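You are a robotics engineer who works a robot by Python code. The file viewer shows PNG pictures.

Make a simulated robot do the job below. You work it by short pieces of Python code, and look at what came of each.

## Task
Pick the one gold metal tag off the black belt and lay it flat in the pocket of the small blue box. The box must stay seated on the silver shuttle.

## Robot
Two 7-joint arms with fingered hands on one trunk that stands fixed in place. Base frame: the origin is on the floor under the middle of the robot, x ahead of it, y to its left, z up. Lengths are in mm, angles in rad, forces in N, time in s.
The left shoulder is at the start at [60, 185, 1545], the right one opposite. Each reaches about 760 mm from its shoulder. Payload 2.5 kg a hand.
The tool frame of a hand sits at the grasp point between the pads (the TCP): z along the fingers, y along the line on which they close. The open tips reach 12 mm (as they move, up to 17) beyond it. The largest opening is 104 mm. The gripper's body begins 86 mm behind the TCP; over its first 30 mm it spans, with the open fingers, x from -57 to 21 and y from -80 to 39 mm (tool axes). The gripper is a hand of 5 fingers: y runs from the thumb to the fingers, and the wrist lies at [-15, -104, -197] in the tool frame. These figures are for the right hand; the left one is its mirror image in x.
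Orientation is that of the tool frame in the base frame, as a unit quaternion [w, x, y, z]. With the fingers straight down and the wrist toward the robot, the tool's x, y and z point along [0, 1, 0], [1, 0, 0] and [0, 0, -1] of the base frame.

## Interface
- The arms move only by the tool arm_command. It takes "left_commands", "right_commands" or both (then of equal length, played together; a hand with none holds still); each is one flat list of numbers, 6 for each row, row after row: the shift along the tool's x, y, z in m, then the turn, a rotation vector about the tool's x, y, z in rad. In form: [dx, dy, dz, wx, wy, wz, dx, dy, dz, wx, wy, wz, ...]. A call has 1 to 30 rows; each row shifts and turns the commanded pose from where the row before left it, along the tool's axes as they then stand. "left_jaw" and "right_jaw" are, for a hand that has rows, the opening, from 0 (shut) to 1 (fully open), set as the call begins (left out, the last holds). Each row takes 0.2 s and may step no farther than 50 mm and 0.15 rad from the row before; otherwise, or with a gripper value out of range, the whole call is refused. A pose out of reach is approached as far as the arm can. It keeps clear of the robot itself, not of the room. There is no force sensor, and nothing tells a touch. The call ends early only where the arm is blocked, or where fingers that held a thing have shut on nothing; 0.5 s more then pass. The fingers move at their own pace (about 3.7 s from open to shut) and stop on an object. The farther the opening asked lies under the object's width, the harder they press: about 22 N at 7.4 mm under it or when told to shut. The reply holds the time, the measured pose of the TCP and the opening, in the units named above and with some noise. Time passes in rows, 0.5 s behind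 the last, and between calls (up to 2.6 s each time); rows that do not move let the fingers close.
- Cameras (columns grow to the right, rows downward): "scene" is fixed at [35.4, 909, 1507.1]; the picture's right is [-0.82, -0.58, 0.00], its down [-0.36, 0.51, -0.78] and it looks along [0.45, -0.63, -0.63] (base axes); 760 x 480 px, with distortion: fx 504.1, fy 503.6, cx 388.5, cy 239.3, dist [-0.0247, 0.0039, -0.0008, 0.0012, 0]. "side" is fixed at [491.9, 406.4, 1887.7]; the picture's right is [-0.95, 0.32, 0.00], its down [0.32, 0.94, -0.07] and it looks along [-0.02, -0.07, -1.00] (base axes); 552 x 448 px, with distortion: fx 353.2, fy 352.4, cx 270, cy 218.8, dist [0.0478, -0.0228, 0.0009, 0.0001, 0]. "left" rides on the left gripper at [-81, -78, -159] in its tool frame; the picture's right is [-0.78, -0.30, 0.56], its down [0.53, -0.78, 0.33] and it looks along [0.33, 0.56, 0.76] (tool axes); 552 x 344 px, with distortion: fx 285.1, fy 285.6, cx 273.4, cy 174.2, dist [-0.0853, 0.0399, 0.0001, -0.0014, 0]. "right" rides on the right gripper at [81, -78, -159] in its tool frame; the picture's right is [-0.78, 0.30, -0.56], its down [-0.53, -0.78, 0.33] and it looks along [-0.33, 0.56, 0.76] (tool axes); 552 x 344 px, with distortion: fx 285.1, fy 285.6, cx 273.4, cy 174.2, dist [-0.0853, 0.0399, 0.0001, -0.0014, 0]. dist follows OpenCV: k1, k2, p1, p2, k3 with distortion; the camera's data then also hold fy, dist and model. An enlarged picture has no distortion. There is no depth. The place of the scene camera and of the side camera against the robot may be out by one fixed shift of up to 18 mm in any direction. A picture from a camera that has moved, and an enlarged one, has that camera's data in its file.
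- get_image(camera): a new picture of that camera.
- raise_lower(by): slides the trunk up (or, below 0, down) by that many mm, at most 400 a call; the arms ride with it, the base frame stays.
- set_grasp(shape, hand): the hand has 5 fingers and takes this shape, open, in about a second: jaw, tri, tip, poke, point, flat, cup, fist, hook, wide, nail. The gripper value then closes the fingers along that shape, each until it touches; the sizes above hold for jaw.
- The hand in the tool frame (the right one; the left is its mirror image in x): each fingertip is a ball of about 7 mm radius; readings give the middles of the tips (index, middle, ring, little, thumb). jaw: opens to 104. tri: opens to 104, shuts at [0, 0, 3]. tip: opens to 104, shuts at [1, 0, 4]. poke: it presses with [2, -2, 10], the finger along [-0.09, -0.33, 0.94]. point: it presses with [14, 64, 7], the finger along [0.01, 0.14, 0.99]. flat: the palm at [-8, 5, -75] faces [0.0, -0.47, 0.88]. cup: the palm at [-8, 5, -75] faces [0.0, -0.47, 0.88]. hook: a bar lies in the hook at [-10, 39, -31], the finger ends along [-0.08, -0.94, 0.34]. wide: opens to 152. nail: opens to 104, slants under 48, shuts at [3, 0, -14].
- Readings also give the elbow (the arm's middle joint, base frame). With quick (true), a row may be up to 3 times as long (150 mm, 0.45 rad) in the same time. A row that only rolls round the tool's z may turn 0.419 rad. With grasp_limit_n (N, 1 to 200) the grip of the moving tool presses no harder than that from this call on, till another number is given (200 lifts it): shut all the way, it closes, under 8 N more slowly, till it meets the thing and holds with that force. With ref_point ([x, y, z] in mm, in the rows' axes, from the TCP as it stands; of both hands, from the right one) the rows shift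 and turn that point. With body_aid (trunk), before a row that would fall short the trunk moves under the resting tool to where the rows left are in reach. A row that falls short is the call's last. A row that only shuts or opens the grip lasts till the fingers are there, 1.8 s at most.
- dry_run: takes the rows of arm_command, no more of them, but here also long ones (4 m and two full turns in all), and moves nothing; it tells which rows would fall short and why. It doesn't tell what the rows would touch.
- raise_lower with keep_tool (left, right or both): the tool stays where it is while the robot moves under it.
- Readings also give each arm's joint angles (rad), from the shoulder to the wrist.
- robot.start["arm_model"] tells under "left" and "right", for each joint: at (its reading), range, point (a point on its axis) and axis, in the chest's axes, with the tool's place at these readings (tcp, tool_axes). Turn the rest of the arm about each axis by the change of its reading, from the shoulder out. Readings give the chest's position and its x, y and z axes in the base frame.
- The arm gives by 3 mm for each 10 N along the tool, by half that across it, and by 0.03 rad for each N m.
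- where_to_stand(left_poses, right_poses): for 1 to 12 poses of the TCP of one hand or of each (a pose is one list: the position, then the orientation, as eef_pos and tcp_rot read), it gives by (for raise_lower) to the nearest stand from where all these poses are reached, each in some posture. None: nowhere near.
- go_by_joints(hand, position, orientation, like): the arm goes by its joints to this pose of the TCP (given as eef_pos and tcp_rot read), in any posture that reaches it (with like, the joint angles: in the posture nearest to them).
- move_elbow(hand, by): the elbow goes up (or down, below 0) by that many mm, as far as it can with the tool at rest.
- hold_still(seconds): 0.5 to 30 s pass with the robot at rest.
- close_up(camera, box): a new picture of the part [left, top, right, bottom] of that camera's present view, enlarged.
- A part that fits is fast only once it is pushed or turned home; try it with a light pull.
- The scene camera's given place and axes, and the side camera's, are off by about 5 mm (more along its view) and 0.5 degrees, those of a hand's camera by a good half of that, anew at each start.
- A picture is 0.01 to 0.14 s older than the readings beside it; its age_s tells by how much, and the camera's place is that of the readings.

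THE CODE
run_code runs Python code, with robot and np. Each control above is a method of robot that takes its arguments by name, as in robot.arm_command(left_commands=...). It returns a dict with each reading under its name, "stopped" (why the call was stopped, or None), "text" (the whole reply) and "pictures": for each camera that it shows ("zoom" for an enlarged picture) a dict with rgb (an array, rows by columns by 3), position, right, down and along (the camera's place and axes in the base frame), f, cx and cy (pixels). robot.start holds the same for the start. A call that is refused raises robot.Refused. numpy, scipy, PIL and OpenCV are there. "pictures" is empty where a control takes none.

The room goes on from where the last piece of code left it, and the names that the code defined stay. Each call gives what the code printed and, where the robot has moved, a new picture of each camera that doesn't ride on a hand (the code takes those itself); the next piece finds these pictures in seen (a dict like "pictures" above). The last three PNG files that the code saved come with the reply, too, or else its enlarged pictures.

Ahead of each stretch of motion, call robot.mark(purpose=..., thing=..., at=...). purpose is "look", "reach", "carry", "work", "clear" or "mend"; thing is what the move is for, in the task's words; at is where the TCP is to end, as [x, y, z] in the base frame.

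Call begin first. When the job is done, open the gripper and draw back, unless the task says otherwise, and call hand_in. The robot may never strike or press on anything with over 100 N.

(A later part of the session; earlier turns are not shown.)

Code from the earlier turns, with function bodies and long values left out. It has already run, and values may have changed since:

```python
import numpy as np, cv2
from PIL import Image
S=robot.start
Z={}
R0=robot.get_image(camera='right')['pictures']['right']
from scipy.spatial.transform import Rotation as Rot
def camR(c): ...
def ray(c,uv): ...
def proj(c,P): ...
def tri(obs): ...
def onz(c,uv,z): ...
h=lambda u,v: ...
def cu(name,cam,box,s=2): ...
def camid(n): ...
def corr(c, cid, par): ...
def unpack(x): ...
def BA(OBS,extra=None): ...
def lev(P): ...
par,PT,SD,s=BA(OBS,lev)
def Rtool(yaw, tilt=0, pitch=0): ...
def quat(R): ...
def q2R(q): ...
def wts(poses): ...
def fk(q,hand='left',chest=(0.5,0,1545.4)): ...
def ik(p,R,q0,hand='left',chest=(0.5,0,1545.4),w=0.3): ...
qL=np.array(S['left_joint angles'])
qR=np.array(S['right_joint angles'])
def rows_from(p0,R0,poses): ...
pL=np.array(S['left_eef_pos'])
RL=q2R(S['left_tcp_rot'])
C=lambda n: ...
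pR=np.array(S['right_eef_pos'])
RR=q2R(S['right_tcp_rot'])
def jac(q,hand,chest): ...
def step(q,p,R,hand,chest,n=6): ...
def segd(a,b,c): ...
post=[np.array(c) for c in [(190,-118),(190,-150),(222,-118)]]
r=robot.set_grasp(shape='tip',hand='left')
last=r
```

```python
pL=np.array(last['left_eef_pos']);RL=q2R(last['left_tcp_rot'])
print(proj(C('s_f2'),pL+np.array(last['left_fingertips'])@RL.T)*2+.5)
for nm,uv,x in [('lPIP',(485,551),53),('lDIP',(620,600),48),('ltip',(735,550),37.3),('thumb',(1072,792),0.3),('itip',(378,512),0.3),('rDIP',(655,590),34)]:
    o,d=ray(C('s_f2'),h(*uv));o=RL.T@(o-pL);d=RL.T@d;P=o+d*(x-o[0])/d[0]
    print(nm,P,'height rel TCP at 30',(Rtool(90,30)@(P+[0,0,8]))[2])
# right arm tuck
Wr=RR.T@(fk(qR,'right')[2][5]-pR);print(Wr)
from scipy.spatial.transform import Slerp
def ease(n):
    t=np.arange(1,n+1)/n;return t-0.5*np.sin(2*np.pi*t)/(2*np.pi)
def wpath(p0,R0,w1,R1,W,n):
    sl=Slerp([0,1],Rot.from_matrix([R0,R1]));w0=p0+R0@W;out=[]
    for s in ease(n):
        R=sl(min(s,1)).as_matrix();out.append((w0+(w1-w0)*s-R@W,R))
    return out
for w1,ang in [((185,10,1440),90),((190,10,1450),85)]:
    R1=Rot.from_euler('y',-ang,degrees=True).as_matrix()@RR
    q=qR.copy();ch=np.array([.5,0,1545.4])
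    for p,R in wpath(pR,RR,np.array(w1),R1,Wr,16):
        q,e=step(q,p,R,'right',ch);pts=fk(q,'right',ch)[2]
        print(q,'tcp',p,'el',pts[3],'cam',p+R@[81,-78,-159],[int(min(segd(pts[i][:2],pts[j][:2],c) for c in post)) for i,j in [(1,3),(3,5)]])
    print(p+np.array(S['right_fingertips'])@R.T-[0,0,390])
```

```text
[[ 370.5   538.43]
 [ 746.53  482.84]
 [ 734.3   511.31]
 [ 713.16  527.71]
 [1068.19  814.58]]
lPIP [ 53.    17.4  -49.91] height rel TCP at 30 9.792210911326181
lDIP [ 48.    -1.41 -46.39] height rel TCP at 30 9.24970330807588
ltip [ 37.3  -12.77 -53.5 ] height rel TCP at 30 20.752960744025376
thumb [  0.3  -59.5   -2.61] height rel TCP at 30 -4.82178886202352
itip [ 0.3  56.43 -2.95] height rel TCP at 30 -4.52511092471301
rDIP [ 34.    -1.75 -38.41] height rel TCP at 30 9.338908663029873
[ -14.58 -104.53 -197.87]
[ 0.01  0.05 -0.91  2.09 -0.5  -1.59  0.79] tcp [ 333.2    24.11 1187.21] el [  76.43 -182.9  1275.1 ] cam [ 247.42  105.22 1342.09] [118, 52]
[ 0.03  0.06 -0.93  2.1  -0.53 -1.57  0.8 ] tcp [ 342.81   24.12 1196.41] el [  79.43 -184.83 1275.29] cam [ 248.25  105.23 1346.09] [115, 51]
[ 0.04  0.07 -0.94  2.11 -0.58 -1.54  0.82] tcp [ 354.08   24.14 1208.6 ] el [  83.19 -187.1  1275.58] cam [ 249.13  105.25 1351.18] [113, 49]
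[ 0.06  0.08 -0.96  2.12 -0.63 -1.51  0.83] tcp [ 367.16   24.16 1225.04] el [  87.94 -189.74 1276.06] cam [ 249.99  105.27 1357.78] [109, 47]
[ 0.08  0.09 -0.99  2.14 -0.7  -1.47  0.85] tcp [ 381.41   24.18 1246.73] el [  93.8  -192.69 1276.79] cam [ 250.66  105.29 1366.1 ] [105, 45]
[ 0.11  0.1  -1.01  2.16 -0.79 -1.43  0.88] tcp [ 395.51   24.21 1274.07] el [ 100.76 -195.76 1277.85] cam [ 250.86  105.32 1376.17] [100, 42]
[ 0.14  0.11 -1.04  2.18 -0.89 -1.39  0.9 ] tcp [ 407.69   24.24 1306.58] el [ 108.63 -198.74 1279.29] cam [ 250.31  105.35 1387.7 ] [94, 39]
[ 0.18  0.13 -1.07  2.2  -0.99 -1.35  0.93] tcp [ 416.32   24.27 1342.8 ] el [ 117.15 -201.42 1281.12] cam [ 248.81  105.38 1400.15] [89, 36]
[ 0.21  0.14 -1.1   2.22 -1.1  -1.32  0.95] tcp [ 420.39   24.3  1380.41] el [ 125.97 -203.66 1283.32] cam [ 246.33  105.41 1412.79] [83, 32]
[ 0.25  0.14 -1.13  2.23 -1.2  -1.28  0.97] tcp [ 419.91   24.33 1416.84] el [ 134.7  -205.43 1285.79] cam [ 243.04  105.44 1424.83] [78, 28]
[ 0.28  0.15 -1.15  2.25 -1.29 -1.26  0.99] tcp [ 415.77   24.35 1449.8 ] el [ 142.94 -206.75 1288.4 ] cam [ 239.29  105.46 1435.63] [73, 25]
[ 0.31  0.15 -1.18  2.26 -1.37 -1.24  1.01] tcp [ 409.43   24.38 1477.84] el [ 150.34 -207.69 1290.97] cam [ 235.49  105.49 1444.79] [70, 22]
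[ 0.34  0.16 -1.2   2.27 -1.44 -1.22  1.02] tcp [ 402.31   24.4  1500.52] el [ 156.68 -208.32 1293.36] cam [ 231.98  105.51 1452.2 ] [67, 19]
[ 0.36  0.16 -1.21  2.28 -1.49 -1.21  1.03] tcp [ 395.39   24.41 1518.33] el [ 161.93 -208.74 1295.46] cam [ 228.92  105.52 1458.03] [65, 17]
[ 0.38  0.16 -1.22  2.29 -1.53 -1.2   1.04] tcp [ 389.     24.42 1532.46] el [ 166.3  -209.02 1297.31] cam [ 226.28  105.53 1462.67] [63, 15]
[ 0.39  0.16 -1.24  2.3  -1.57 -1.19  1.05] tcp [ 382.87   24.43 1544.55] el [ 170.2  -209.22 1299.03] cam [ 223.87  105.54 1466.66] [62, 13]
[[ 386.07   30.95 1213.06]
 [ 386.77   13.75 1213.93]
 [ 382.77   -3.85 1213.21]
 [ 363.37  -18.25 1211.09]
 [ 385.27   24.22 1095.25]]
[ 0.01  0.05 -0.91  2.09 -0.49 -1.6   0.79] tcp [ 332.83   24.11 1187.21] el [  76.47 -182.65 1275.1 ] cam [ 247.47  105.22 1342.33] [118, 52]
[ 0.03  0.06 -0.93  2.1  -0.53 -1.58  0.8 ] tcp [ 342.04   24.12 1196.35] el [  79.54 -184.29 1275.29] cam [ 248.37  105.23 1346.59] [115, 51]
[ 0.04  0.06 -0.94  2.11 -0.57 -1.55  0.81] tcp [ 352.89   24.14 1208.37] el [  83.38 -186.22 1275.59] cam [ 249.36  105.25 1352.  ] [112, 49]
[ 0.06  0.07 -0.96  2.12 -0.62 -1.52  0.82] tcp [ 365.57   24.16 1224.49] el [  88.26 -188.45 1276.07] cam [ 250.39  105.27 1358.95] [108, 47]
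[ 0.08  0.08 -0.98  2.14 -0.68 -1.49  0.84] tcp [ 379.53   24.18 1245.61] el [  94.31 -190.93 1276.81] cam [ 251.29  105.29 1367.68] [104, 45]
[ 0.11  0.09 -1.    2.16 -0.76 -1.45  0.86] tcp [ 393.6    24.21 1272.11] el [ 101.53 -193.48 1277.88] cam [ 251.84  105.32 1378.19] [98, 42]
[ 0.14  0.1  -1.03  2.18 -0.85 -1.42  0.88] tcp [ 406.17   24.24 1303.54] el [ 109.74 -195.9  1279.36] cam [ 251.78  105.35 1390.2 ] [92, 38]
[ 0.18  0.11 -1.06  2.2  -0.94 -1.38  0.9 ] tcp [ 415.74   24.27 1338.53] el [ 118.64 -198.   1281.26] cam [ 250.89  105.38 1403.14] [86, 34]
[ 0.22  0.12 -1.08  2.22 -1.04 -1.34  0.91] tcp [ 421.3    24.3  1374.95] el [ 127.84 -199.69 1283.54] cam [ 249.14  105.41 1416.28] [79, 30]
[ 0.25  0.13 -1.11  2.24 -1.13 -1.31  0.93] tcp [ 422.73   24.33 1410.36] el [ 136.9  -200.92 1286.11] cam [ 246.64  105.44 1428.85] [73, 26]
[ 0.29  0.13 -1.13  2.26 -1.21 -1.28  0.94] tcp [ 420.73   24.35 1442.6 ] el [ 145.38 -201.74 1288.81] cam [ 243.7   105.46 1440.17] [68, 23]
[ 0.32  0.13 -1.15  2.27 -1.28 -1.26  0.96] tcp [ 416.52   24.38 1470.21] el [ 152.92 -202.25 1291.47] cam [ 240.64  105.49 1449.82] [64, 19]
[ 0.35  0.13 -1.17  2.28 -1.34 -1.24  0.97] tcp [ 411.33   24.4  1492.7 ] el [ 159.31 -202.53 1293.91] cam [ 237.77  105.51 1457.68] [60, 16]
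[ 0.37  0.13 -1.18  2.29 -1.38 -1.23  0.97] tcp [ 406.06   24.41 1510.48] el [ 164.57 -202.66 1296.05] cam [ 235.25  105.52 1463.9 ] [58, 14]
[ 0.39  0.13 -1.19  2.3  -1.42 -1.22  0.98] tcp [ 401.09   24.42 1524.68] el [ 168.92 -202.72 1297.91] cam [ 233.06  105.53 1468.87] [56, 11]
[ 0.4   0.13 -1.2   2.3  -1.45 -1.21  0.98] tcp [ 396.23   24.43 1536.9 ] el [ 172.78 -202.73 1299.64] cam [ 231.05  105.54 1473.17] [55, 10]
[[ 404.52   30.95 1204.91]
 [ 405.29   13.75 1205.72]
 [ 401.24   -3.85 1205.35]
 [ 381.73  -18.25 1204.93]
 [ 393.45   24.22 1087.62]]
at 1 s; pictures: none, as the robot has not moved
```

```python
print('estop',*tri([(C('s_r'),h(295,722)),(corr(R0,'r',par),h(467,452))]))
print('rail',*tri([(C('s_env'),h(1100,378)),(C('t_a'),h(778,385))]))
print('bracket',*tri([(C('s_env'),h(1128,295)),(C('t_a'),h(698,327))]))
print('bracket2',*tri([(C('s_env'),h(1005,418)),(C('t_a'),h(808,502))]))
handpts=np.array(S['right_fingertips']+[[81,-78,-159],[-8,5,-75],[-40,10,-80],[-10,-50,-150],[-15,-104,-197]]);handr=np.array([10,10,10,10,10,30,35,25,45,60])
def envd(P):
    x,y,z=P
    zc=np.interp(y,[-110,230],[1075,915]);dch=np.hypot(max(385-x,0),max(z-zc,0)*0.9)
    dp=np.hypot(max(185-x,0),max(z-905,0))
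    dpost=np.hypot(max(190-x,x-222,0),max(y+118,-150-y,0))
    dl=(185+(x-60)*0.226-50)-y
    return min(dch,dp,dpost,dl)
def evalt(x,n=8,verbose=False):
    w1=x[:3];R1=Rot.from_rotvec(x[3:]).as_matrix()@RR;q=qR.copy();ch=np.array([.5,0,1545.4]);dm=[]
    for p,R in wpath(pR,RR,w1,R1,Wr,n):
        q,e=step(q,p,R,'right',ch,3);pts=fk(q,'right',ch)[2]
        dm.append(min(segd(pts[3][:2],pts[5][:2],c) for c in post))
        if verbose: print(q,'tcp',p,'el',pts[3],'cam',p+R@[81,-78,-159],int(dm[-1]))
    H=p+handpts@R.T-[0,0,400];cl=np.array([envd(P) for P in H])-handr
    if verbose: print(H,cl)
    return dm,cl.min(),q,H,pts
rng=np.random.default_rng(0);res=[]
w0=pR+RR@Wr
for i in range(60000):
    w1=np.array([rng.uniform(175,220),rng.uniform(-10,50),rng.uniform(1378,1470)])
    v=rng.normal(size=3);v*=rng.uniform(0.8,2.1)/np.linalg.norm(v)
    R1=Rot.from_rotvec(v).as_matrix()@RR;H=w1-R1@Wr+handpts@R1.T-[0,0,400]
    if H[:,2].min()<940 or H[5,0]<175: continue
    if (np.array([envd(P) for P in H])-handr).min()<45: continue
    res.append(np.r_[w1,v])
print(len(res));res=sorted(res,key=lambda x:np.linalg.norm(x[3:]))[:600];good=[]
for x in res:
    dm,cl,q,H,pts=evalt(x,6)
    if min(dm)>52: good.append(x);print(x,round(np.linalg.norm(x[3:]),2),int(min(dm)),int(dm[-1]),int(cl),q,pts[3])
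    if len(good)>25: break
```

```text
estop [417.76 -44.35 923.77] [0.3 0.3]
rail [254.22 428.94 905.79] [0.65 0.65]
bracket [274.05 384.22 899.44] [7.36 7.36]
bracket2 [265.6  486.04 931.34] [0.16 0.16]
625
[ 179.5     5.74 1457.33    0.89   -0.85    0.  ] 1.23 55 75 48 [ 0.03 -0.06 -1.01  2.35 -0.87 -0.9   1.29] [  78.02 -153.01 1277.09]
[ 184.08   -8.52 1468.79    1.01   -0.85    0.  ] 1.32 54 70 49 [ 0.02 -0.07 -0.95  2.4  -0.78 -0.84  1.29] [  77.28 -149.75 1277.45]
[ 189.8    -7.82 1457.56    0.94   -1.01   -0.09] 1.38 54 65 46 [ 0.02 -0.04 -0.94  2.37 -1.03 -0.82  1.44] [  78.4  -158.64 1276.5 ]
[ 178.91   -9.9  1433.48    0.84   -1.15    0.05] 1.42 53 65 48 [-0.    0.07 -0.99  2.36 -1.25 -0.71  1.53] [  70.94 -186.14 1274.83]
[ 200.47    0.8  1445.96    1.12   -0.9     0.01] 1.43 54 74 45 [-0.04 -0.1  -0.88  2.3  -0.84 -0.61  1.43] [  63.4  -143.45 1277.85]
[ 178.02    1.65 1450.63    1.12   -0.9    -0.12] 1.44 56 89 47 [-0.1  -0.1  -0.95  2.35 -1.02 -0.71  1.56] [  46.48 -142.85 1278.29]
[ 185.09   21.06 1467.39    1.05   -1.03   -0.17] 1.48 56 84 54 [ 0.03 -0.15 -1.    2.3  -1.19 -0.85  1.6 ] [  79.83 -128.09 1281.38]
[ 194.37   12.69 1439.8     0.89   -1.21   -0.08] 1.51 53 64 51 [ 0.06 -0.03 -0.99  2.26 -1.38 -0.79  1.69] [  88.32 -161.04 1277.12]
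[ 202.71   12.25 1465.15    0.86   -1.24   -0.39] 1.56 54 56 46 [ 0.13 -0.08 -0.96  2.29 -1.41 -1.05  1.68] [ 106.73 -145.99 1281.46]
[ 207.9    -4.81 1458.86    1.2    -1.     -0.17] 1.58 54 75 46 [-0.05 -0.16 -0.83  2.32 -1.03 -0.62  1.63] [  62.12 -126.98 1280.92]
[ 182.06    2.66 1455.66    1.08   -1.13   -0.24] 1.58 55 81 54 [-0.03 -0.08 -0.96  2.35 -1.35 -0.8   1.77] [  63.64 -146.01 1277.46]
[ 183.76   31.01 1462.36    0.82   -1.29   -0.43] 1.59 55 67 53 [ 0.13 -0.1  -1.07  2.26 -1.56 -1.16  1.71] [ 105.85 -140.69 1282.15]
[ 212.07   13.36 1467.7     1.1    -1.16   -0.12] 1.61 53 69 68 [ 0.07 -0.17 -0.89  2.26 -1.23 -0.67  1.68] [  91.27 -125.17 1283.11]
[ 175.65    2.57 1469.87    0.87   -1.34   -0.24] 1.61 54 62 61 [ 0.12 -0.03 -1.05  2.39 -1.48 -0.98  1.64] [ 102.5  -159.42 1279.12]
[ 185.94   41.67 1446.5     0.82   -1.29   -0.54] 1.62 56 74 45 [ 0.1  -0.11 -1.07  2.19 -1.65 -1.24  1.83] [  96.77 -139.13 1281.01]
[ 209.08    9.84 1459.59    1.28   -1.01   -0.09] 1.64 54 88 54 [-0.06 -0.22 -0.84  2.27 -1.03 -0.5   1.64] [  57.89 -110.52 1285.08]
[ 179.75   18.31 1453.59    0.72   -1.4    -0.47] 1.65 54 60 64 [ 0.14 -0.02 -1.08  2.3  -1.68 -1.22  1.71] [ 106.12 -161.5  1279.53]
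[ 205.85   13.01 1430.74    1.11   -1.21   -0.13] 1.65 54 76 47 [-0.03 -0.1  -0.89  2.22 -1.53 -0.61  1.99] [  64.18 -143.08 1277.91]
[ 180.6    25.1  1449.95    1.18   -1.16   -0.18] 1.66 56 93 58 [-0.04 -0.13 -1.01  2.27 -1.49 -0.71  1.93] [  61.34 -131.99 1279.86]
[ 195.57   -1.86 1425.05    1.     -1.32   -0.09] 1.66 52 64 55 [-0.01  0.02 -0.93  2.28 -1.63 -0.67  2.  ] [  69.26 -173.17 1275.02]
[ 200.11   -4.97 1450.08    1.09   -1.24   -0.18] 1.67 53 68 52 [-0.01 -0.08 -0.88  2.32 -1.43 -0.67  1.87] [  69.37 -149.28 1277.14]
[ 184.15   40.27 1455.4     1.29   -1.01   -0.34] 1.67 58 110 53 [-0.08 -0.23 -0.99  2.21 -1.42 -0.77  1.99] [  51.48 -106.83 1286.31]
[ 202.55    8.75 1454.07    0.88   -1.36   -0.43] 1.67 53 54 45 [ 0.11 -0.04 -0.96  2.28 -1.57 -1.06  1.84] [ 102.23 -156.7  1279.36]
[ 214.14    5.56 1462.48    1.4    -0.91   -0.15] 1.68 55 90 55 [-0.09 -0.27 -0.8   2.27 -0.88 -0.48  1.61] [  51.24  -99.51 1288.64]
[ 191.57   18.82 1465.18    1.27   -1.1    -0.13] 1.69 55 97 56 [-0.06 -0.21 -0.93  2.29 -1.29 -0.58  1.8 ] [  56.74 -111.81 1284.73]
[ 177.75   35.59 1467.19    0.88   -1.38   -0.41] 1.69 56 67 47 [ 0.15 -0.11 -1.11  2.26 -1.65 -1.14  1.77] [ 110.23 -136.89 1283.61]
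at 1 s; pictures: none, as the robot has not moved
```

```python
TILT=32;YAW=42.6
xt=np.array([186,2,1462,1.0,-0.92,0.0]);evalt(xt,14,True)
N=14
pathR=wpath(pR,RR,xt[:3],Rot.from_rotvec(xt[3:]).as_matrix()@RR,Wr,N)
Rg=Rtool(YAW,TILT);ph=np.array([325,605,1150.])
pathL=wpath(pL,RL,ph,Rg,np.zeros(3),N)
q=qL.copy();ch=np.array([.5,0,1545.4])
for p,R in pathL:
    q,e=step(q,p,R,'left',ch);pts=fk(q,'left',ch)[2];print(q,p,pts[3],pts[5])
for dz in range(0,371,10):
    ch=np.array([.5,0,1545.4-dz]);q,e=step(q,p,R,'left',ch);pts=fk(q,'left',ch)[2]
    if dz%50==20: print(dz,q,pts[3])
print('down')
for p,R in wpath(p,R,np.array([355,635,903]),Rg,np.zeros(3),6):
    q,e=step(q,p,R,'left',ch);pts=fk(q,'left',ch)[2];print(q,p,pts[3],pts[5])
print('carry')
for p,R in wpath(p+[0,0,50],R,np.array([682,405,990]),Rtool(90,TILT),np.zeros(3),10):
    q,e=step(q,p,R,'left',ch);pts=fk(q,'left',ch)[2];print(q,p,pts[3],pts[5])
rl=rows_from(pL,RL,pathL);rr=rows_from(pR,RR,pathR)
print(np.linalg.norm(np.reshape(rr,(-1,2,3)),axis=2).max(0)*1000)
print(robot.dry_run(left_commands=rl,right_commands=rr)['text'])
```

```text
[ 0.    0.04 -0.91  2.09 -0.47 -1.58  0.8 ] tcp [ 329.89   31.04 1187.14] el [  73.95 -180.75 1274.99] cam [ 246.61  106.28 1346.29] 54
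[ 0.01  0.04 -0.91  2.11 -0.48 -1.54  0.83] tcp [ 336.08   39.05 1196.6 ] el [  74.17 -180.27 1275.01] cam [ 246.4   107.33 1355.4 ] 54
[ 0.01  0.04 -0.91  2.12 -0.49 -1.5   0.85] tcp [ 343.65   48.92 1209.68] el [  74.55 -179.59 1275.04] cam [ 245.8   108.33 1367.23] 55
[ 0.01  0.04 -0.92  2.15 -0.5  -1.43  0.89] tcp [ 352.63   60.76 1227.85] el [  75.16 -178.6  1275.1 ] cam [ 244.52  109.01 1382.48] 56
[ 0.01  0.03 -0.93  2.17 -0.53 -1.36  0.93] tcp [ 362.38   73.9  1252.04] el [  76.06 -177.18 1275.18] cam [ 242.13  108.96 1401.15] 57
[ 0.02  0.02 -0.93  2.2  -0.56 -1.28  0.99] tcp [ 371.76   86.99 1282.2 ] el [  77.19 -175.17 1275.32] cam [ 238.29  107.68 1422.49] 58
[ 0.02  0.01 -0.94  2.23 -0.6  -1.19  1.05] tcp [ 379.46   98.46 1317.  ] el [  78.35 -172.44 1275.5 ] cam [ 232.89  104.91 1445.07] 60
[ 0.03  0.   -0.95  2.26 -0.65 -1.11  1.11] tcp [ 384.53  107.07 1353.94] el [  79.31 -168.96 1275.75] cam [ 226.18  100.72 1467.12] 61
[ 0.03 -0.01 -0.96  2.28 -0.7  -1.03  1.17] tcp [ 386.74  112.37 1389.9 ] el [  79.85 -164.93 1276.06] cam [ 218.78   95.58 1487.03] 64
[ 0.03 -0.03 -0.96  2.3  -0.75 -0.96  1.22] tcp [ 386.57  114.72 1422.11] el [  79.9  -160.67 1276.42] cam [ 211.47   90.16 1503.74] 66
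[ 0.03 -0.04 -0.96  2.32 -0.8  -0.9   1.27] tcp [ 384.93  115.03 1448.87] el [  79.56 -156.61 1276.79] cam [ 204.91   85.12 1516.87] 68
[ 0.03 -0.06 -0.96  2.33 -0.84 -0.85  1.31] tcp [ 382.69  114.23 1469.89] el [  79.01 -153.04 1277.15] cam [ 199.45   80.82 1526.74] 70
[ 0.02 -0.07 -0.96  2.34 -0.87 -0.82  1.34] tcp [ 380.36  112.98 1486.24] el [  78.37 -150.   1277.49] cam [ 195.01   77.28 1534.16] 72
[ 0.02 -0.08 -0.97  2.35 -0.9  -0.79  1.36] tcp [ 378.    111.49 1499.95] el [  77.68 -147.26 1277.82] cam [ 191.15   74.16 1540.21] 73
[[ 414.88   94.5  1142.7 ]
 [ 422.67   84.81 1130.75]
 [ 426.49   72.15 1118.45]
 [ 417.96   50.79 1110.77]
 [ 341.83  136.42 1060.04]
 [ 191.15   74.16 1140.21]
 [ 334.69   50.98 1113.27]
 [ 347.13   27.12 1094.58]
 [ 250.71   17.56 1091.26]
 [ 187.08    2.18 1061.86]] [110.7  122.15 106.25  90.29  52.27  60.48  79.3   59.64  93.57  60.21]
[-0.48  0.32  1.22  1.65  1.14 -1.41 -1.03] [ 171.19  503.68 1149.23] [ -49.94  287.11 1320.24] [  65.27  519.6  1345.71]
[-0.46  0.34  1.21  1.61  1.13 -1.41 -1.  ] [ 178.18  508.28 1149.26] [ -43.85  292.09 1319.65] [  69.93  525.36 1344.37]
[-0.43  0.36  1.21  1.57  1.13 -1.4  -0.96] [ 187.13  514.18 1149.31] [ -36.    298.26 1319.17] [  75.87  532.59 1342.59]
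[-0.39  0.39  1.2   1.52  1.12 -1.39 -0.92] [ 198.54  521.7  1149.37] [ -25.93  305.81 1319.  ] [  83.4   541.55 1340.22]
[-0.35  0.43  1.2   1.45  1.11 -1.38 -0.86] [ 212.4   530.83 1149.44] [ -13.62  314.55 1319.47] [  92.51  552.03 1337.19]
[-0.29  0.47  1.18  1.37  1.1  -1.36 -0.8 ] [ 228.23  541.25 1149.52] [   0.49  324.03 1320.92] [ 102.9   563.46 1333.57]
[-0.23  0.51  1.17  1.28  1.09 -1.34 -0.74] [ 245.15  552.4  1149.6 ] [  15.6   333.67 1323.59] [ 114.04  575.02 1329.53]
[-0.17  0.56  1.16  1.19  1.07 -1.31 -0.69] [ 262.07  563.55 1149.68] [  30.75  342.94 1327.47] [ 125.27  585.91 1325.35]
[-0.11  0.59  1.14  1.09  1.06 -1.28 -0.64] [ 277.9   573.97 1149.76] [  44.94  351.39 1332.34] [ 135.9   595.49 1321.37]
[-0.06  0.63  1.13  1.    1.05 -1.25 -0.6 ] [ 291.76  583.1  1149.83] [  57.43  358.75 1337.74] [ 145.34  603.39 1317.84]
[-0.01  0.66  1.12  0.93  1.04 -1.22 -0.57] [ 303.17  590.62 1149.89] [  67.77  364.87 1343.13] [ 153.23  609.57 1314.92]
[ 0.03  0.69  1.11  0.86  1.03 -1.2  -0.54] [ 312.12  596.52 1149.94] [  75.96  369.8  1348.09] [ 159.5   614.21 1312.63]
[ 0.07  0.71  1.1   0.81  1.03 -1.17 -0.53] [ 319.11  601.12 1149.97] [  82.42  373.77 1352.51] [ 164.46  617.71 1310.85]
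[ 0.1   0.72  1.09  0.76  1.02 -1.16 -0.52] [ 325.  605. 1150.] [  87.94  377.24 1356.69] [ 168.68  620.58 1309.36]
20 [ 0.07  0.72  1.1   0.86  1.01 -1.2  -0.44] [  82.64  375.76 1334.5 ]
70 [ 0.03  0.73  1.12  1.05  1.   -1.31 -0.28] [  74.42  378.57 1286.57]
120 [ 0.01  0.78  1.13  1.17  0.99 -1.42 -0.16] [  71.29  387.26 1245.7 ]
170 [ 0.02  0.85  1.15  1.25  1.   -1.52 -0.05] [  71.75  399.6  1210.65]
220 [ 0.04  0.94  1.15  1.28  1.02 -1.6   0.04] [  74.46  413.89 1181.4 ]
270 [ 0.08  1.05  1.14  1.27  1.04 -1.68  0.11] [  77.88  428.5  1158.25]
320 [ 0.12  1.18  1.1   1.23  1.09 -1.73  0.18] [  79.97  441.76 1141.64]
370 [ 0.17  1.34  1.02  1.14  1.17 -1.75  0.23] [  78.26  451.76 1132.45]
down
[ 0.15  1.27  1.04  1.16  1.14 -1.72  0.2 ] [ 327.93  607.93 1125.86] [  80.07  448.28 1115.24] [ 171.6   623.53 1285.21]
[ 0.13  1.18  1.06  1.17  1.09 -1.67  0.14] [ 332.93  612.93 1084.69] [  81.75  440.99 1089.74] [ 176.6   628.53 1244.04]
[ 0.11  1.07  1.05  1.14  1.05 -1.57  0.05] [ 340.   620.  1026.5] [  82.86  429.71 1061.66] [ 183.67  635.59 1185.85]
[ 0.11  0.99  1.02  1.05  1.04 -1.45 -0.06] [347.07 627.07 968.31] [  85.55  419.72 1042.74] [ 190.74  642.66 1127.66]
[ 0.13  0.95  0.98  0.94  1.04 -1.36 -0.16] [352.07 632.07 927.14] [  90.47  414.71 1035.2 ] [ 195.74  647.66 1086.5 ]
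[ 0.16  0.94  0.95  0.86  1.05 -1.3  -0.23] [355. 635. 903.] [  95.28  412.99 1033.51] [ 198.67  650.59 1062.36]
carry
[ 0.16  0.95  0.92  1.07  1.   -1.37  0.01] [372.4  622.76 954.97] [  94.68  414.3  1035.5 ] [ 215.54  631.45 1114.32]
[ 0.17  0.9   0.86  1.19  0.93 -1.34  0.17] [395.65 606.41 957.6 ] [  99.25  406.07 1023.92] [ 238.54  605.87 1116.95]
[ 0.2   0.85  0.75  1.33  0.82 -1.31  0.39] [428.35 583.41 961.3 ] [ 108.91  396.71 1013.68] [ 271.82  569.89 1120.65]
[ 0.29  0.8   0.57  1.42  0.64 -1.29  0.66] [470.5  553.76 966.07] [ 128.23  386.63 1007.83] [ 316.3   523.67 1125.42]
[ 0.45  0.74  0.35  1.45  0.42 -1.31  0.93] [518.5 520.  971.5] [ 161.22  372.74 1008.28] [ 369.07  471.46 1130.85]
[ 0.64  0.65  0.14  1.38  0.19 -1.34  1.15] [566.5  486.24 976.93] [ 203.59  350.39 1015.73] [ 424.05  419.96 1136.29]
[ 0.82  0.54 -0.01  1.23 -0.01 -1.36  1.32] [608.65 456.59 981.7 ] [ 243.62  322.75 1031.13] [ 474.06  375.53 1141.06]
[ 0.97  0.44 -0.1   1.03 -0.15 -1.34  1.45] [641.35 433.59 985.4 ] [ 274.12  297.27 1052.59] [ 513.92  341.69 1144.76]
[ 1.09  0.36 -0.16  0.83 -0.24 -1.3   1.55] [664.6  417.24 988.03] [ 295.23  277.03 1076.63] [ 542.79  318.01 1147.39]
[ 1.22  0.29 -0.2   0.6  -0.31 -1.24  1.65] [682. 405. 990.] [ 311.06  259.65 1104.89] [ 564.68  300.51 1149.36]
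[ 38.26 143.98]
every row is in reach
left fingertips at the last pose, as now bent (base frame): [[368.0, 643.0, 1149.0], [301.0, 625.0, 1183.0], [286.0, 635.0, 1181.0], [277.0, 644.0, 1179.0], [282.0, 564.0, 1150.0]]
right fingertips at the last pose, as now bent (base frame): [[414.0, 95.0, 1542.0], [422.0, 85.0, 1530.0], [426.0, 73.0, 1519.0], [418.0, 51.0, 1511.0], [341.0, 137.0, 1461.0]]
at 1 s; pictures: scene, side
```

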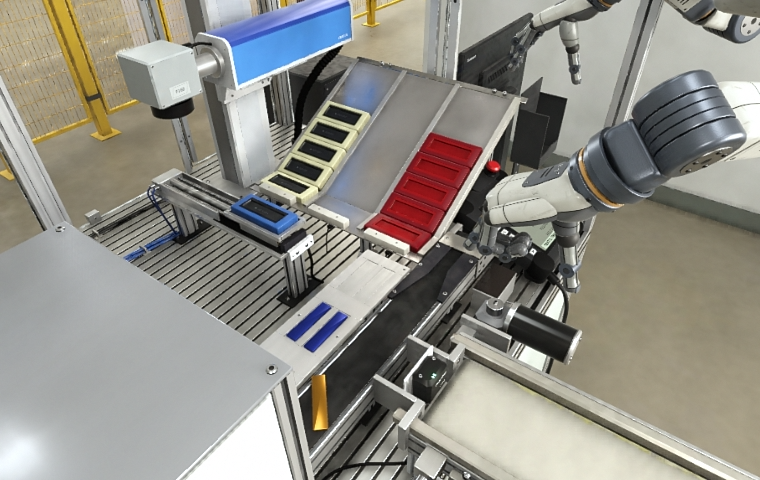

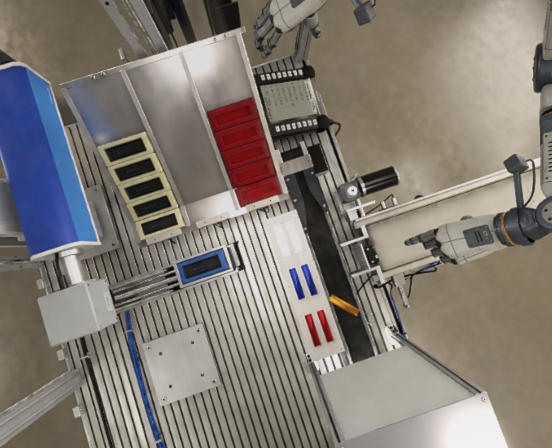

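```python
def brief(r):
    for k in ['stopped','clock','left_eef_pos','left_tcp_rot','left_width','left_fingertips','left_joint angles','left_elbow','right_eef_pos','right_joint angles','right_elbow','chest position']: print(k,r.get(k))
def postclear(r):
    pts=fk(np.array(r['right_joint angles']),'right',np.array(r['chest position']))[2]
    return min(segd(pts[3][:2],pts[5][:2],c) for c in post)
robot.mark(purpose='reach',thing='gold metal tag',at=[325,605,1150])
r=robot.arm_command(left_commands=rl[:36],right_commands=rr[:36],left_jaw=0.36);brief(r);print('post',postclear(r));done=6
if r['stopped'] is None and postclear(r)>52:
    r=robot.arm_command(left_commands=rl[36:],right_commands=rr[36:]);brief(r);print('post',postclear(r));done=14
last=r;cmd=pathL[done-1]
L1=robot.get_image(camera='left')['pictures']['left'];Z['l_1']=L1
Image.fromarray(L1['rgb']).resize((1104,688),Image.LANCZOS).save('L1.png')
```

```text
stopped None
clock 2.6
left_eef_pos [228.3, 543.2, 1150.6]
left_tcp_rot [0.104, 0.595, 0.795, -0.044]
left_width 36.6
left_fingertips [[0.5, 25.1, 4.2], [8.8, -4.1, -46.8], [25.3, -7.0, -54.8], [36.4, -8.2, -62.0], [0.4, -25.8, 2.3]]
left_joint angles [-0.297, 0.476, 1.187, 1.372, 1.105, -1.365, -0.799]
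left_elbow [-0.1, 324.6, 1323.6]
right_eef_pos [371.3, 88.2, 1282.4]
right_joint angles [0.124, 0.087, -1.011, 2.196, -0.527, -1.347, 1.101]
right_elbow [104.9, -194.2, 1277.2]
chest position [0.4, 0.1, 1544.9]
post 42.602065187634366
at 3 s; pictures: scene, side, L1.png
```

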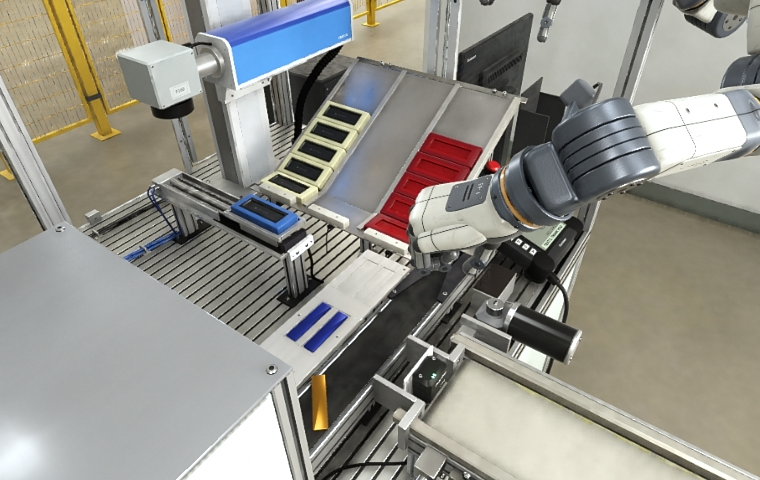

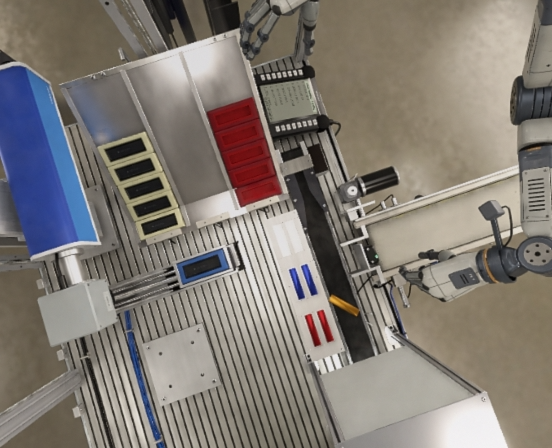

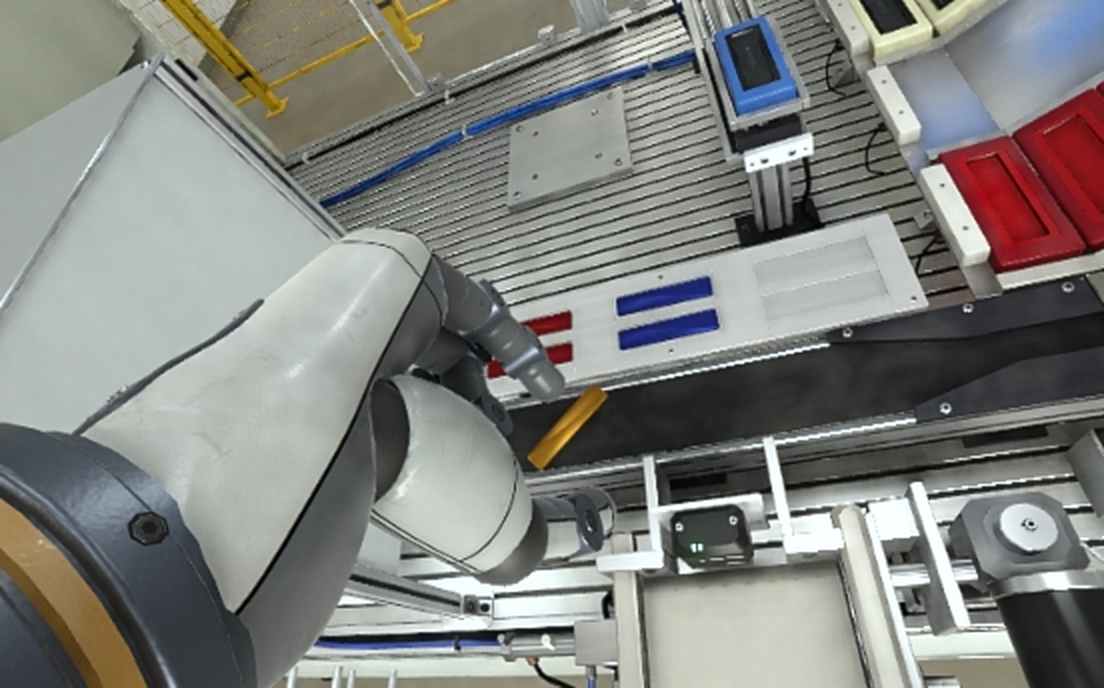

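```python
cu('s_r2','scene',[600,0,759,100]);cu('t_body','side',[300,0,551,200]);
R1_=robot.get_image(camera='right')['pictures']['right'];Z['r_1']=R1_
Image.fromarray(R1_['rgb']).resize((1104,688),Image.LANCZOS).save('R1.png')
qR2=np.array(last['right_joint angles']);P,R,pts=fk(qR2,'right');print(P,pts)
print(proj(C('s_r2'),pts)*2+.5)
print(proj(C('s_r'),fk(qR,'right')[2])*2+.5,Z['s_r']['f'])
print(last['right_tcp_rot'],quat(pathR[5][1]))
```

```text
[ 371.72   89.36 1283.42] [[  60.5  -126.2  1545.4 ]
 [  60.5  -185.   1545.4 ]
 [  70.41 -192.04 1465.35]
 [ 104.5  -191.57 1278.3 ]
 [ 142.92 -121.95 1309.83]
 [ 206.98    8.06 1411.02]
 [ 253.09   22.43 1384.75]]
[[ 2229.08 -1859.18]
 [ 2226.91 -1841.8 ]
 [ 1865.41 -1166.24]
 [ 1132.24    69.11]
 [  906.49   -68.62]
 [  550.2   -684.39]
 [  161.23  -500.85]]
[[1780.74 -855.31]
 [1779.74 -847.31]
 [1644.94 -531.92]
 [1353.85   58.32]
 [1206.19   18.69]
 [ 933.51 -202.01]
 [ 798.61  -72.53]] 1080.6
[-0.012, 0.682, 0.682, 0.265] [-0.011199372981365804, 0.6823993014379475, 0.6814354606167077, 0.264294306514387]
at 3 s; pictures: s_r2.png, t_body.png, R1.png
```

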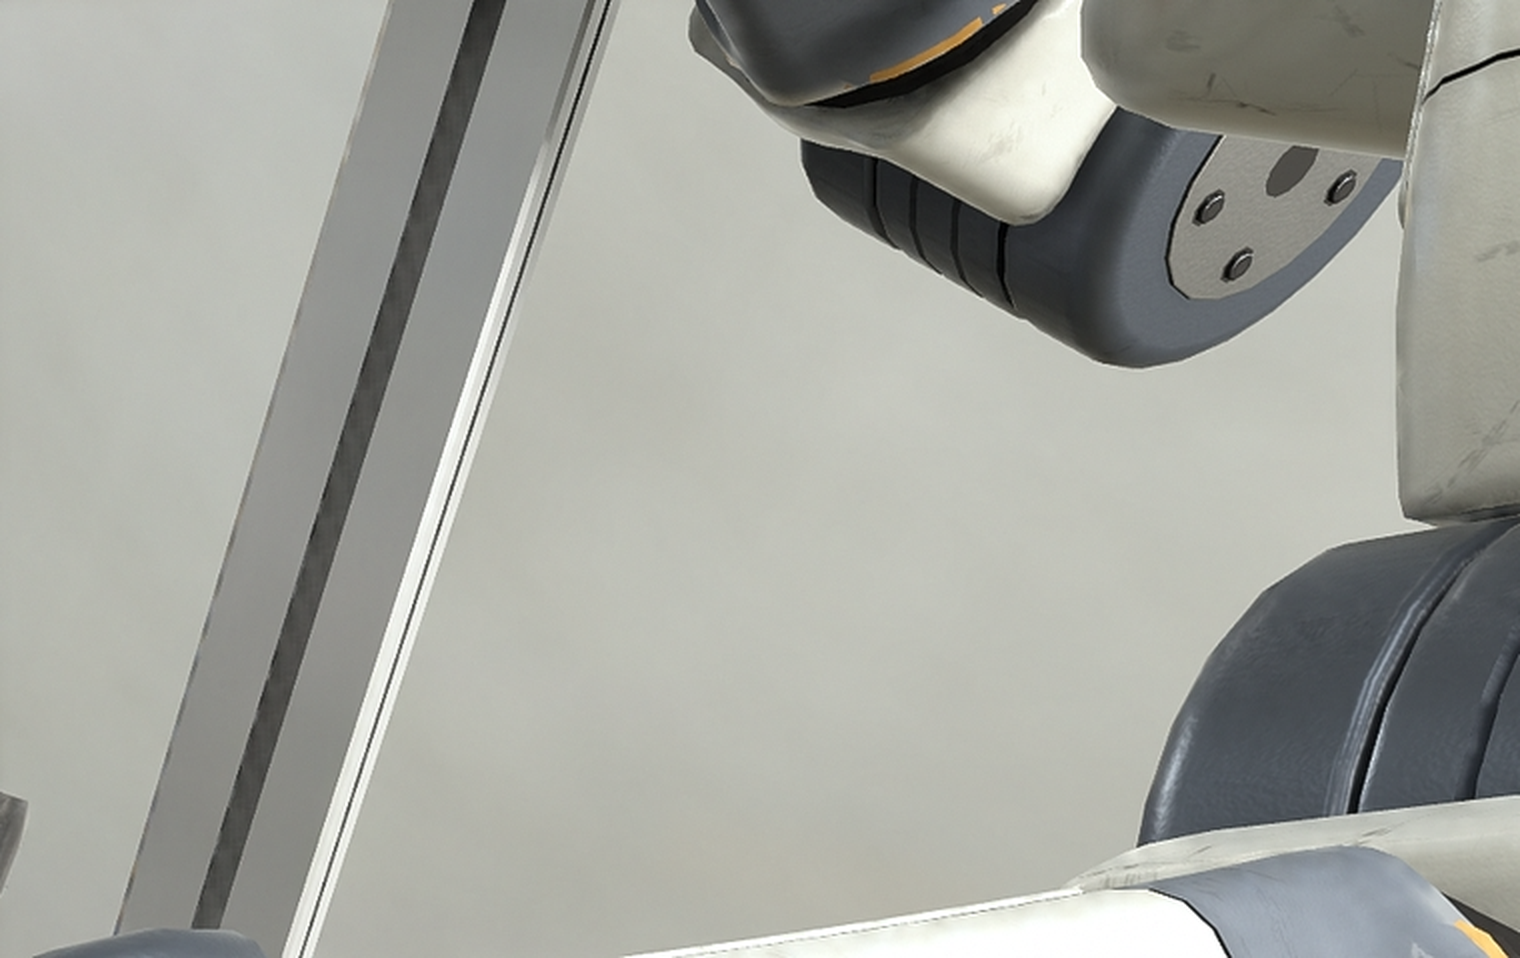

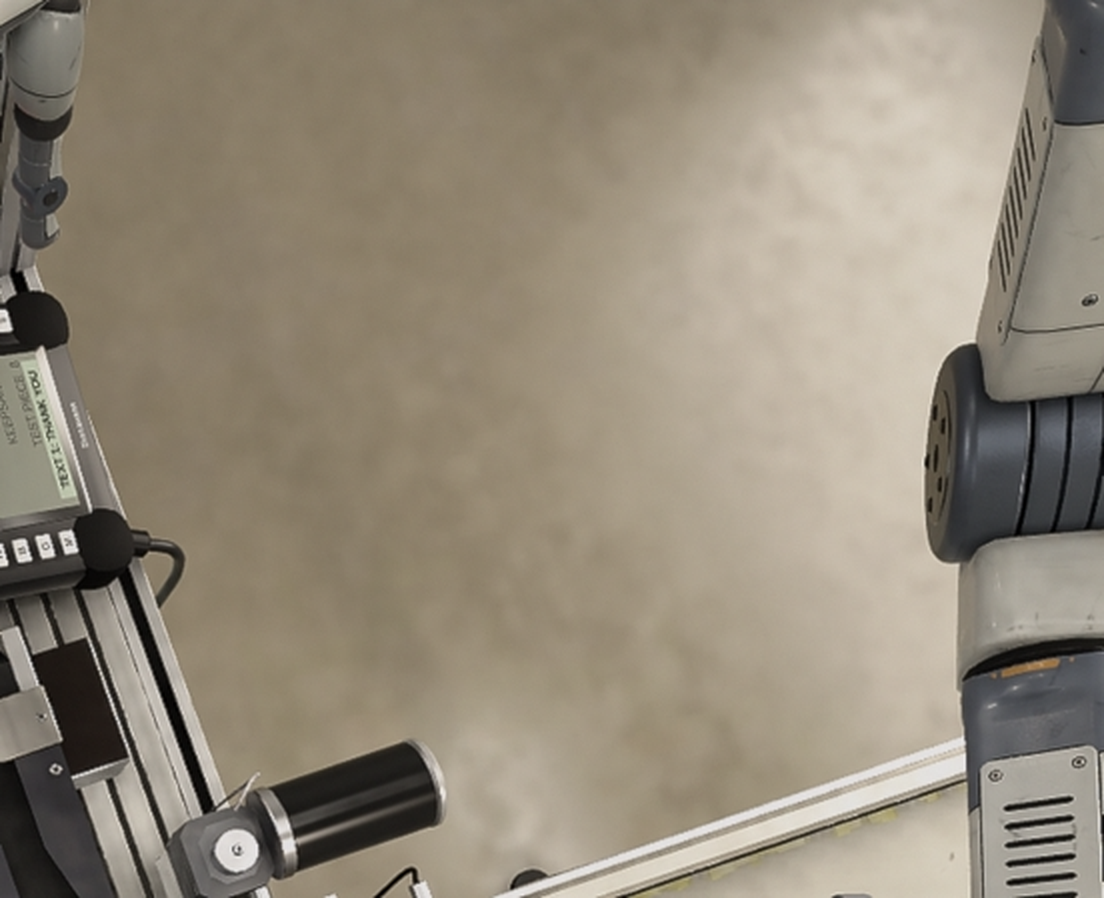

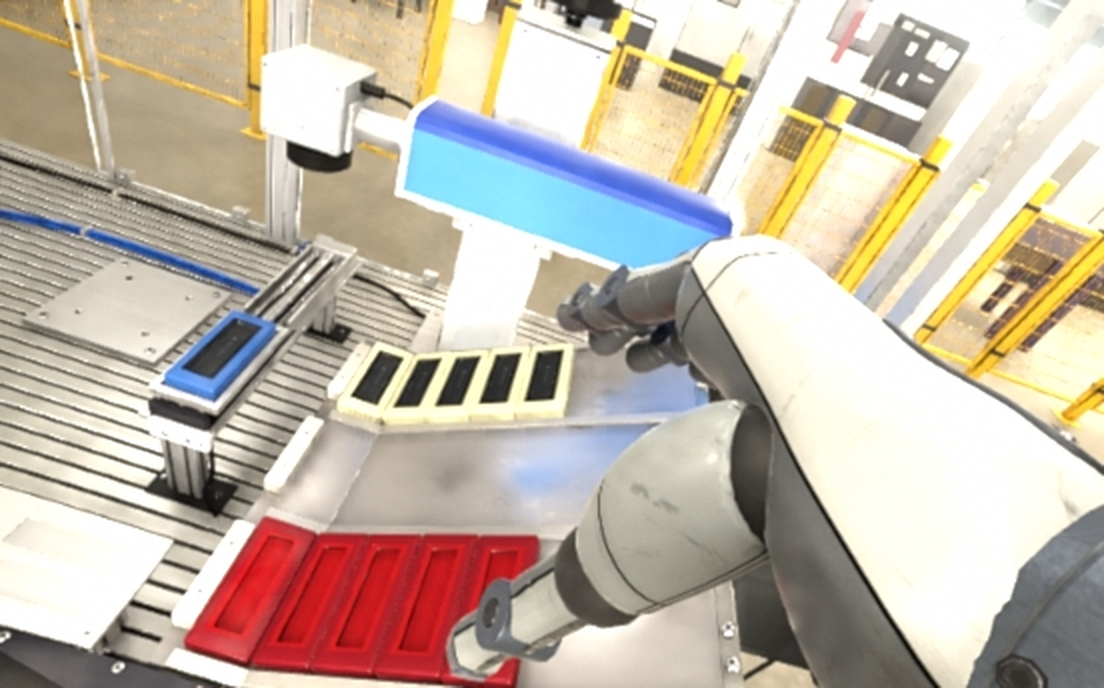

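```python
o,d=ray(C('s_r2'),h(1095,95))
ptsA=fk(qR,'right')[2];ptsB=fk(qR2,'right')[2]
for y in [60,80,100,110,120,130]:
    K=o+d*(y-o[1])/d[1];K2=K*[1,-1,1]
    print(K,segd(ptsA[4],ptsA[5],K2),segd(ptsB[4],ptsB[5],K2),segd(ptsA[2],ptsA[3],K2),segd(ptsB[2],ptsB[3],K2))
K=(o+d*(105-o[1])/d[1])*[1,-1,1];dK=segd(ptsB[4],ptsB[5],K)
ch=np.array([.5,0,1545.4])
def cdist(q):
    pts=fk(q,'right',ch)[2];a=pts[4]-(pts[5]-pts[4])*0.45;return segd(a,pts[5],K)
def stepc(q,p,R):
    q,e=step(q,p,R,'right',ch,3)
    for _ in range(3):
        c=cdist(q)
        if c>dK-0.1: break
        n=np.linalg.svd(jac(q,'right',ch)[2])[2][-1];g=(cdist(q+1e-4*n)-c)/1e-4
        q=q+n*np.clip((dK-c)/g,-.3,.3);q,e=step(q,p,R,'right',ch,2)
    return q
pR2,RR2=pathR[5]
def evalt2(x,n=5,verbose=False):
    R1=Rot.from_rotvec(x[3:]).as_matrix()@RR2;q=qR2.copy();dm=[]
    for p,R in wpath(pR2,RR2,x[:3],R1,Wr,n):
        q=stepc(q,p,R);pts=fk(q,'right',ch)[2];dm.append(min(segd(pts[3][:2],pts[5][:2],c) for c in post))
        if verbose: print(q,'tcp',p,'el',pts[3],'cam',p+R@[81,-78,-159],int(dm[-1]),int(cdist(q)))
    H=p+handpts@R.T-[0,0,380];cl=np.array([envd(P) for P in H])-handr
    if verbose: print(H,cl)
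    return dm,cl.min(),q,H,pts
res=[]
for i in range(80000):
    w1=np.array([rng.uniform(175,220),rng.uniform(-10,60),rng.uniform(1370,1420)])
    v=rng.normal(size=3);v*=rng.uniform(0.6,1.6)/np.linalg.norm(v)
    R1=Rot.from_rotvec(v).as_matrix()@RR2;H=w1-R1@Wr+handpts@R1.T-[0,0,380]
    if H[:,2].min()<940 or H[5,0]<160: continue
    if (np.array([envd(P) for P in H])-handr).min()<38: continue
    res.append(np.r_[w1,v])
print(len(res));res=sorted(res,key=lambda x:np.linalg.norm(x[3:]))[:500];good=[]
for x in res:
    dm,cl,q,H,pts=evalt2(x)
    if min(dm)>42.5 and dm[-1]>48: good.append(x);print(x,round(np.linalg.norm(x[3:]),2),int(min(dm)),int(dm[-1]),int(cl),q,pts[3])
    if len(good)>25: break
```

```text
[  95.22   60.   1327.7 ] 59.37009537492212 70.35684261129668 125.07481204020041 131.69460429298618
[  94.14   80.   1332.04] 53.6316177470962 62.94763266873308 105.55525049399634 111.70692043443883
[  93.06  100.   1336.37] 52.40279797901901 59.12768283092668 86.17216988039424 91.72059022665469
[  92.52  110.   1338.54] 53.62103014818897 58.80843314848093 76.56423747465598 81.72824308576473
[  91.99  120.   1340.7 ] 55.983394008321596 59.59127920511127 67.04404874429262 71.73674508664149
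[  91.45  130.   1342.87] 59.73773688525276 61.693994110131115 57.65508561913921 61.746508441739095
928
[ 202.47   39.81 1418.      0.55   -0.75   -0.31] 0.98 43 51 38 [ 0.17 -0.01 -1.08  2.11 -1.45 -1.06  1.89] [ 114.17 -163.53 1280.86]
[ 203.69   36.66 1416.32    0.73   -0.66   -0.18] 1.0 43 51 41 [ 0.15 -0.01 -1.06  2.12 -1.36 -0.92  2.02] [ 111.33 -165.34 1280.16]
[ 184.06   33.71 1418.69    0.71   -0.67   -0.28] 1.01 42 48 41 [ 0.2   0.05 -1.17  2.17 -1.39 -1.14  2.02] [ 121.62 -179.05 1281.68]
[ 176.08   45.2  1418.07    0.63   -0.71   -0.45] 1.05 43 50 41 [ 0.22  0.02 -1.22  2.15 -1.49 -1.34  1.98] [ 125.08 -171.84 1282.76]
[ 191.33   32.07 1414.07    0.79   -0.72   -0.2 ] 1.09 42 48 48 [ 0.18  0.04 -1.13  2.16 -1.46 -1.    2.13] [ 116.66 -178.82 1280.58]
[ 181.94   42.46 1415.12    0.91   -0.55   -0.23] 1.09 43 50 39 [ 0.2   0.02 -1.19  2.14 -1.34 -1.1   2.22] [ 121.68 -173.16 1281.89]
[ 175.08   40.7  1401.55    0.8    -0.71   -0.23] 1.1 43 50 44 [ 0.21  0.07 -1.23  2.13 -1.51 -1.14  2.2 ] [ 123.02 -184.86 1281.94]
[ 179.34   40.1  1392.77    0.85   -0.69   -0.22] 1.11 43 51 39 [ 0.19  0.08 -1.21  2.11 -1.52 -1.09  2.28] [ 118.01 -186.98 1280.81]
[ 175.99   34.1  1398.66    0.5    -0.96   -0.44] 1.17 43 48 40 [ 0.21  0.1  -1.23  2.15 -1.73 -1.31  1.97] [ 122.34 -192.84 1281.89]
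[ 180.33   37.55 1411.53    0.73   -0.88   -0.26] 1.17 43 48 42 [ 0.21  0.05 -1.2   2.15 -1.64 -1.12  2.12] [ 123.1  -181.2  1281.98]
[ 207.28   53.17 1419.36    0.75   -0.87   -0.33] 1.19 43 54 38 [ 0.17 -0.07 -1.07  2.06 -1.65 -1.03  2.15] [ 116.03 -149.09 1282.82]
[ 182.72   39.59 1414.97    0.89   -0.78   -0.22] 1.21 43 50 51 [ 0.2   0.03 -1.18  2.15 -1.57 -1.06  2.25] [ 121.28 -175.63 1281.7 ]
[ 183.61   30.91 1404.2     1.04   -0.62   -0.15] 1.22 42 48 43 [ 0.19  0.08 -1.18  2.15 -1.46 -1.    2.41] [ 118.77 -189.11 1281.  ]
[ 206.73   42.02 1410.6     0.97   -0.76   -0.14] 1.24 43 52 45 [ 0.15 -0.02 -1.06  2.08 -1.59 -0.85  2.38] [ 111.15 -162.14 1280.39]
[ 190.72   41.09 1407.5     0.85   -0.86   -0.28] 1.24 43 50 51 [ 0.18  0.03 -1.15  2.11 -1.67 -1.08  2.28] [ 117.29 -174.38 1280.86]
[ 201.3    51.07 1399.97    0.47   -0.98   -0.59] 1.24 43 52 38 [ 0.17 -0.01 -1.11  2.04 -1.8  -1.32  1.99] [ 114.53 -164.1  1280.89]
[ 192.11   35.03 1417.78    0.77   -0.87   -0.47] 1.25 42 49 46 [ 0.18  0.03 -1.12  2.15 -1.65 -1.23  2.16] [ 117.77 -173.99 1280.98]
[ 185.36   43.41 1403.92    0.92   -0.8    -0.28] 1.25 43 51 51 [ 0.18  0.03 -1.18  2.11 -1.64 -1.11  2.35] [ 117.64 -175.96 1280.87]
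[ 182.28   38.81 1398.57    1.01   -0.71   -0.23] 1.26 43 50 44 [ 0.19  0.07 -1.19  2.12 -1.58 -1.08  2.44] [ 117.89 -184.33 1280.77]
[ 214.55   50.86 1403.17    0.69   -0.98   -0.38] 1.26 43 50 39 [ 0.17 -0.04 -1.06  2.02 -1.79 -1.07  2.21] [ 114.74 -156.84 1281.61]
[ 208.78   41.88 1404.03    0.8    -0.94   -0.28] 1.27 43 50 49 [ 0.16 -0.01 -1.06  2.06 -1.76 -0.99  2.31] [ 112.08 -165.86 1280.27]
[ 189.55   59.01 1402.45    0.63   -0.91   -0.62] 1.27 43 57 39 [ 0.17 -0.03 -1.16  2.04 -1.76 -1.39  2.11] [ 114.4  -159.33 1281.29]
[ 215.09   43.72 1404.07    0.92   -0.84   -0.29] 1.27 43 53 40 [ 0.14 -0.03 -1.03  2.04 -1.69 -0.96  2.4 ] [ 108.3  -158.86 1280.16]
[ 175.99   35.81 1391.13    0.28   -1.08   -0.64] 1.28 43 49 38 [ 0.2   0.11 -1.23  2.12 -1.89 -1.47  1.81] [ 120.67 -194.51 1281.56]
[ 182.     42.15 1415.76    0.5    -0.97   -0.67] 1.28 43 50 50 [ 0.2   0.03 -1.19  2.14 -1.79 -1.46  1.92] [ 122.45 -173.83 1282.04]
[ 176.61   42.34 1409.46    1.03   -0.75   -0.2 ] 1.28 43 50 48 [ 0.21  0.05 -1.22  2.14 -1.6  -1.08  2.41] [ 123.58 -178.57 1282.15]
at 3 s; pictures: none, as the robot has not moved
```

```python
xt=np.array([197,52,1404,0.72,-0.88,-0.52]);evalt2(xt,6,True)
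n=10;R1=Rot.from_rotvec(xt[3:]).as_matrix()@RR2;sl=Slerp([0,1],Rot.from_matrix([RR2,R1]));w0=pR2+RR2@Wr
pathR2=[]
for i in range(1,n+1):
    s=i/n;R=sl(s).as_matrix();sw=1-(1-s)**2.5;pathR2.append((w0+(xt[:3]-w0)*sw-R@Wr,R))
pathL2=wpath(cmd[0],cmd[1],ph,Rg,np.zeros(3),n)
rl=rows_from(*cmd,pathL2);rr=rows_from(pR2,RR2,pathR2)
print(np.linalg.norm(np.reshape(rr,(-1,2,3)),axis=2).max(0)*1000)
print(robot.dry_run(left_commands=rl,right_commands=rr)['text'])
cu('l_tag1','left',[235,180,335,243]);cu('l_box1','left',[330,0,430,90]);cu('r_box1','right',[55,140,165,225]);
```

```text
[ 0.13  0.08 -1.02  2.19 -0.63 -1.29  1.2 ] tcp [ 385.1    91.   1302.02] el [ 105.26 -190.7  1278.41] cam [ 240.99  109.24 1431.73] 43 58
[ 0.14  0.07 -1.04  2.16 -0.81 -1.21  1.37] tcp [ 403.39   92.87 1338.04] el [ 107.4  -185.75 1278.72] cam [ 243.22  109.94 1447.49] 45 58
[ 0.15  0.04 -1.07  2.13 -1.1  -1.15  1.64] tcp [ 418.3    85.37 1390.98] el [ 109.64 -178.28 1279.2 ] cam [ 241.01  107.29 1468.52] 48 59
[ 0.15  0.01 -1.09  2.1  -1.4  -1.16  1.91] tcp [ 419.13   67.45 1442.04] el [ 110.41 -170.05 1279.68] cam [ 232.56  101.41 1486.36] 52 58
[ 0.16 -0.01 -1.11  2.07 -1.61 -1.22  2.09] tcp [ 411.02   49.8  1474.53] el [ 111.52 -164.57 1280.26] cam [ 223.09   96.08 1496.12] 54 59
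[ 0.17 -0.02 -1.12  2.06 -1.71 -1.27  2.19] tcp [ 403.01   38.03 1491.5 ] el [ 113.67 -162.09 1280.88] cam [ 216.33   92.76 1500.52] 54 60
[[ 416.86   -4.05 1150.4 ]
 [ 421.87  -13.51 1136.88]
 [ 422.19  -23.36 1121.74]
 [ 406.85  -35.22 1107.17]
 [ 392.77   85.77 1077.76]
 [ 216.33   92.76 1120.52]
 [ 334.99    6.56 1101.66]
 [ 339.05  -15.63 1077.88]
 [ 252.79   25.92 1062.64]
 [ 198.04   51.63 1024.03]] [102.73  86.56  68.77  50.63  75.39  47.57  53.78  37.63  95.13  54.56]
[ 25.45 125.03]
every row is in reach
left fingertips at the last pose, as now bent (base frame): [[344.0, 621.0, 1148.0], [299.0, 626.0, 1187.0], [285.0, 638.0, 1185.0], [276.0, 646.0, 1185.0], [306.0, 586.0, 1149.0]]
right fingertips at the last pose, as now bent (base frame): [[416.0, -3.0, 1530.0], [422.0, -13.0, 1516.0], [422.0, -23.0, 1502.0], [407.0, -35.0, 1487.0], [392.0, 86.0, 1458.0]]
at 3 s; pictures: scene, side, l_tag1.png, l_box1.png, r_box1.png
```

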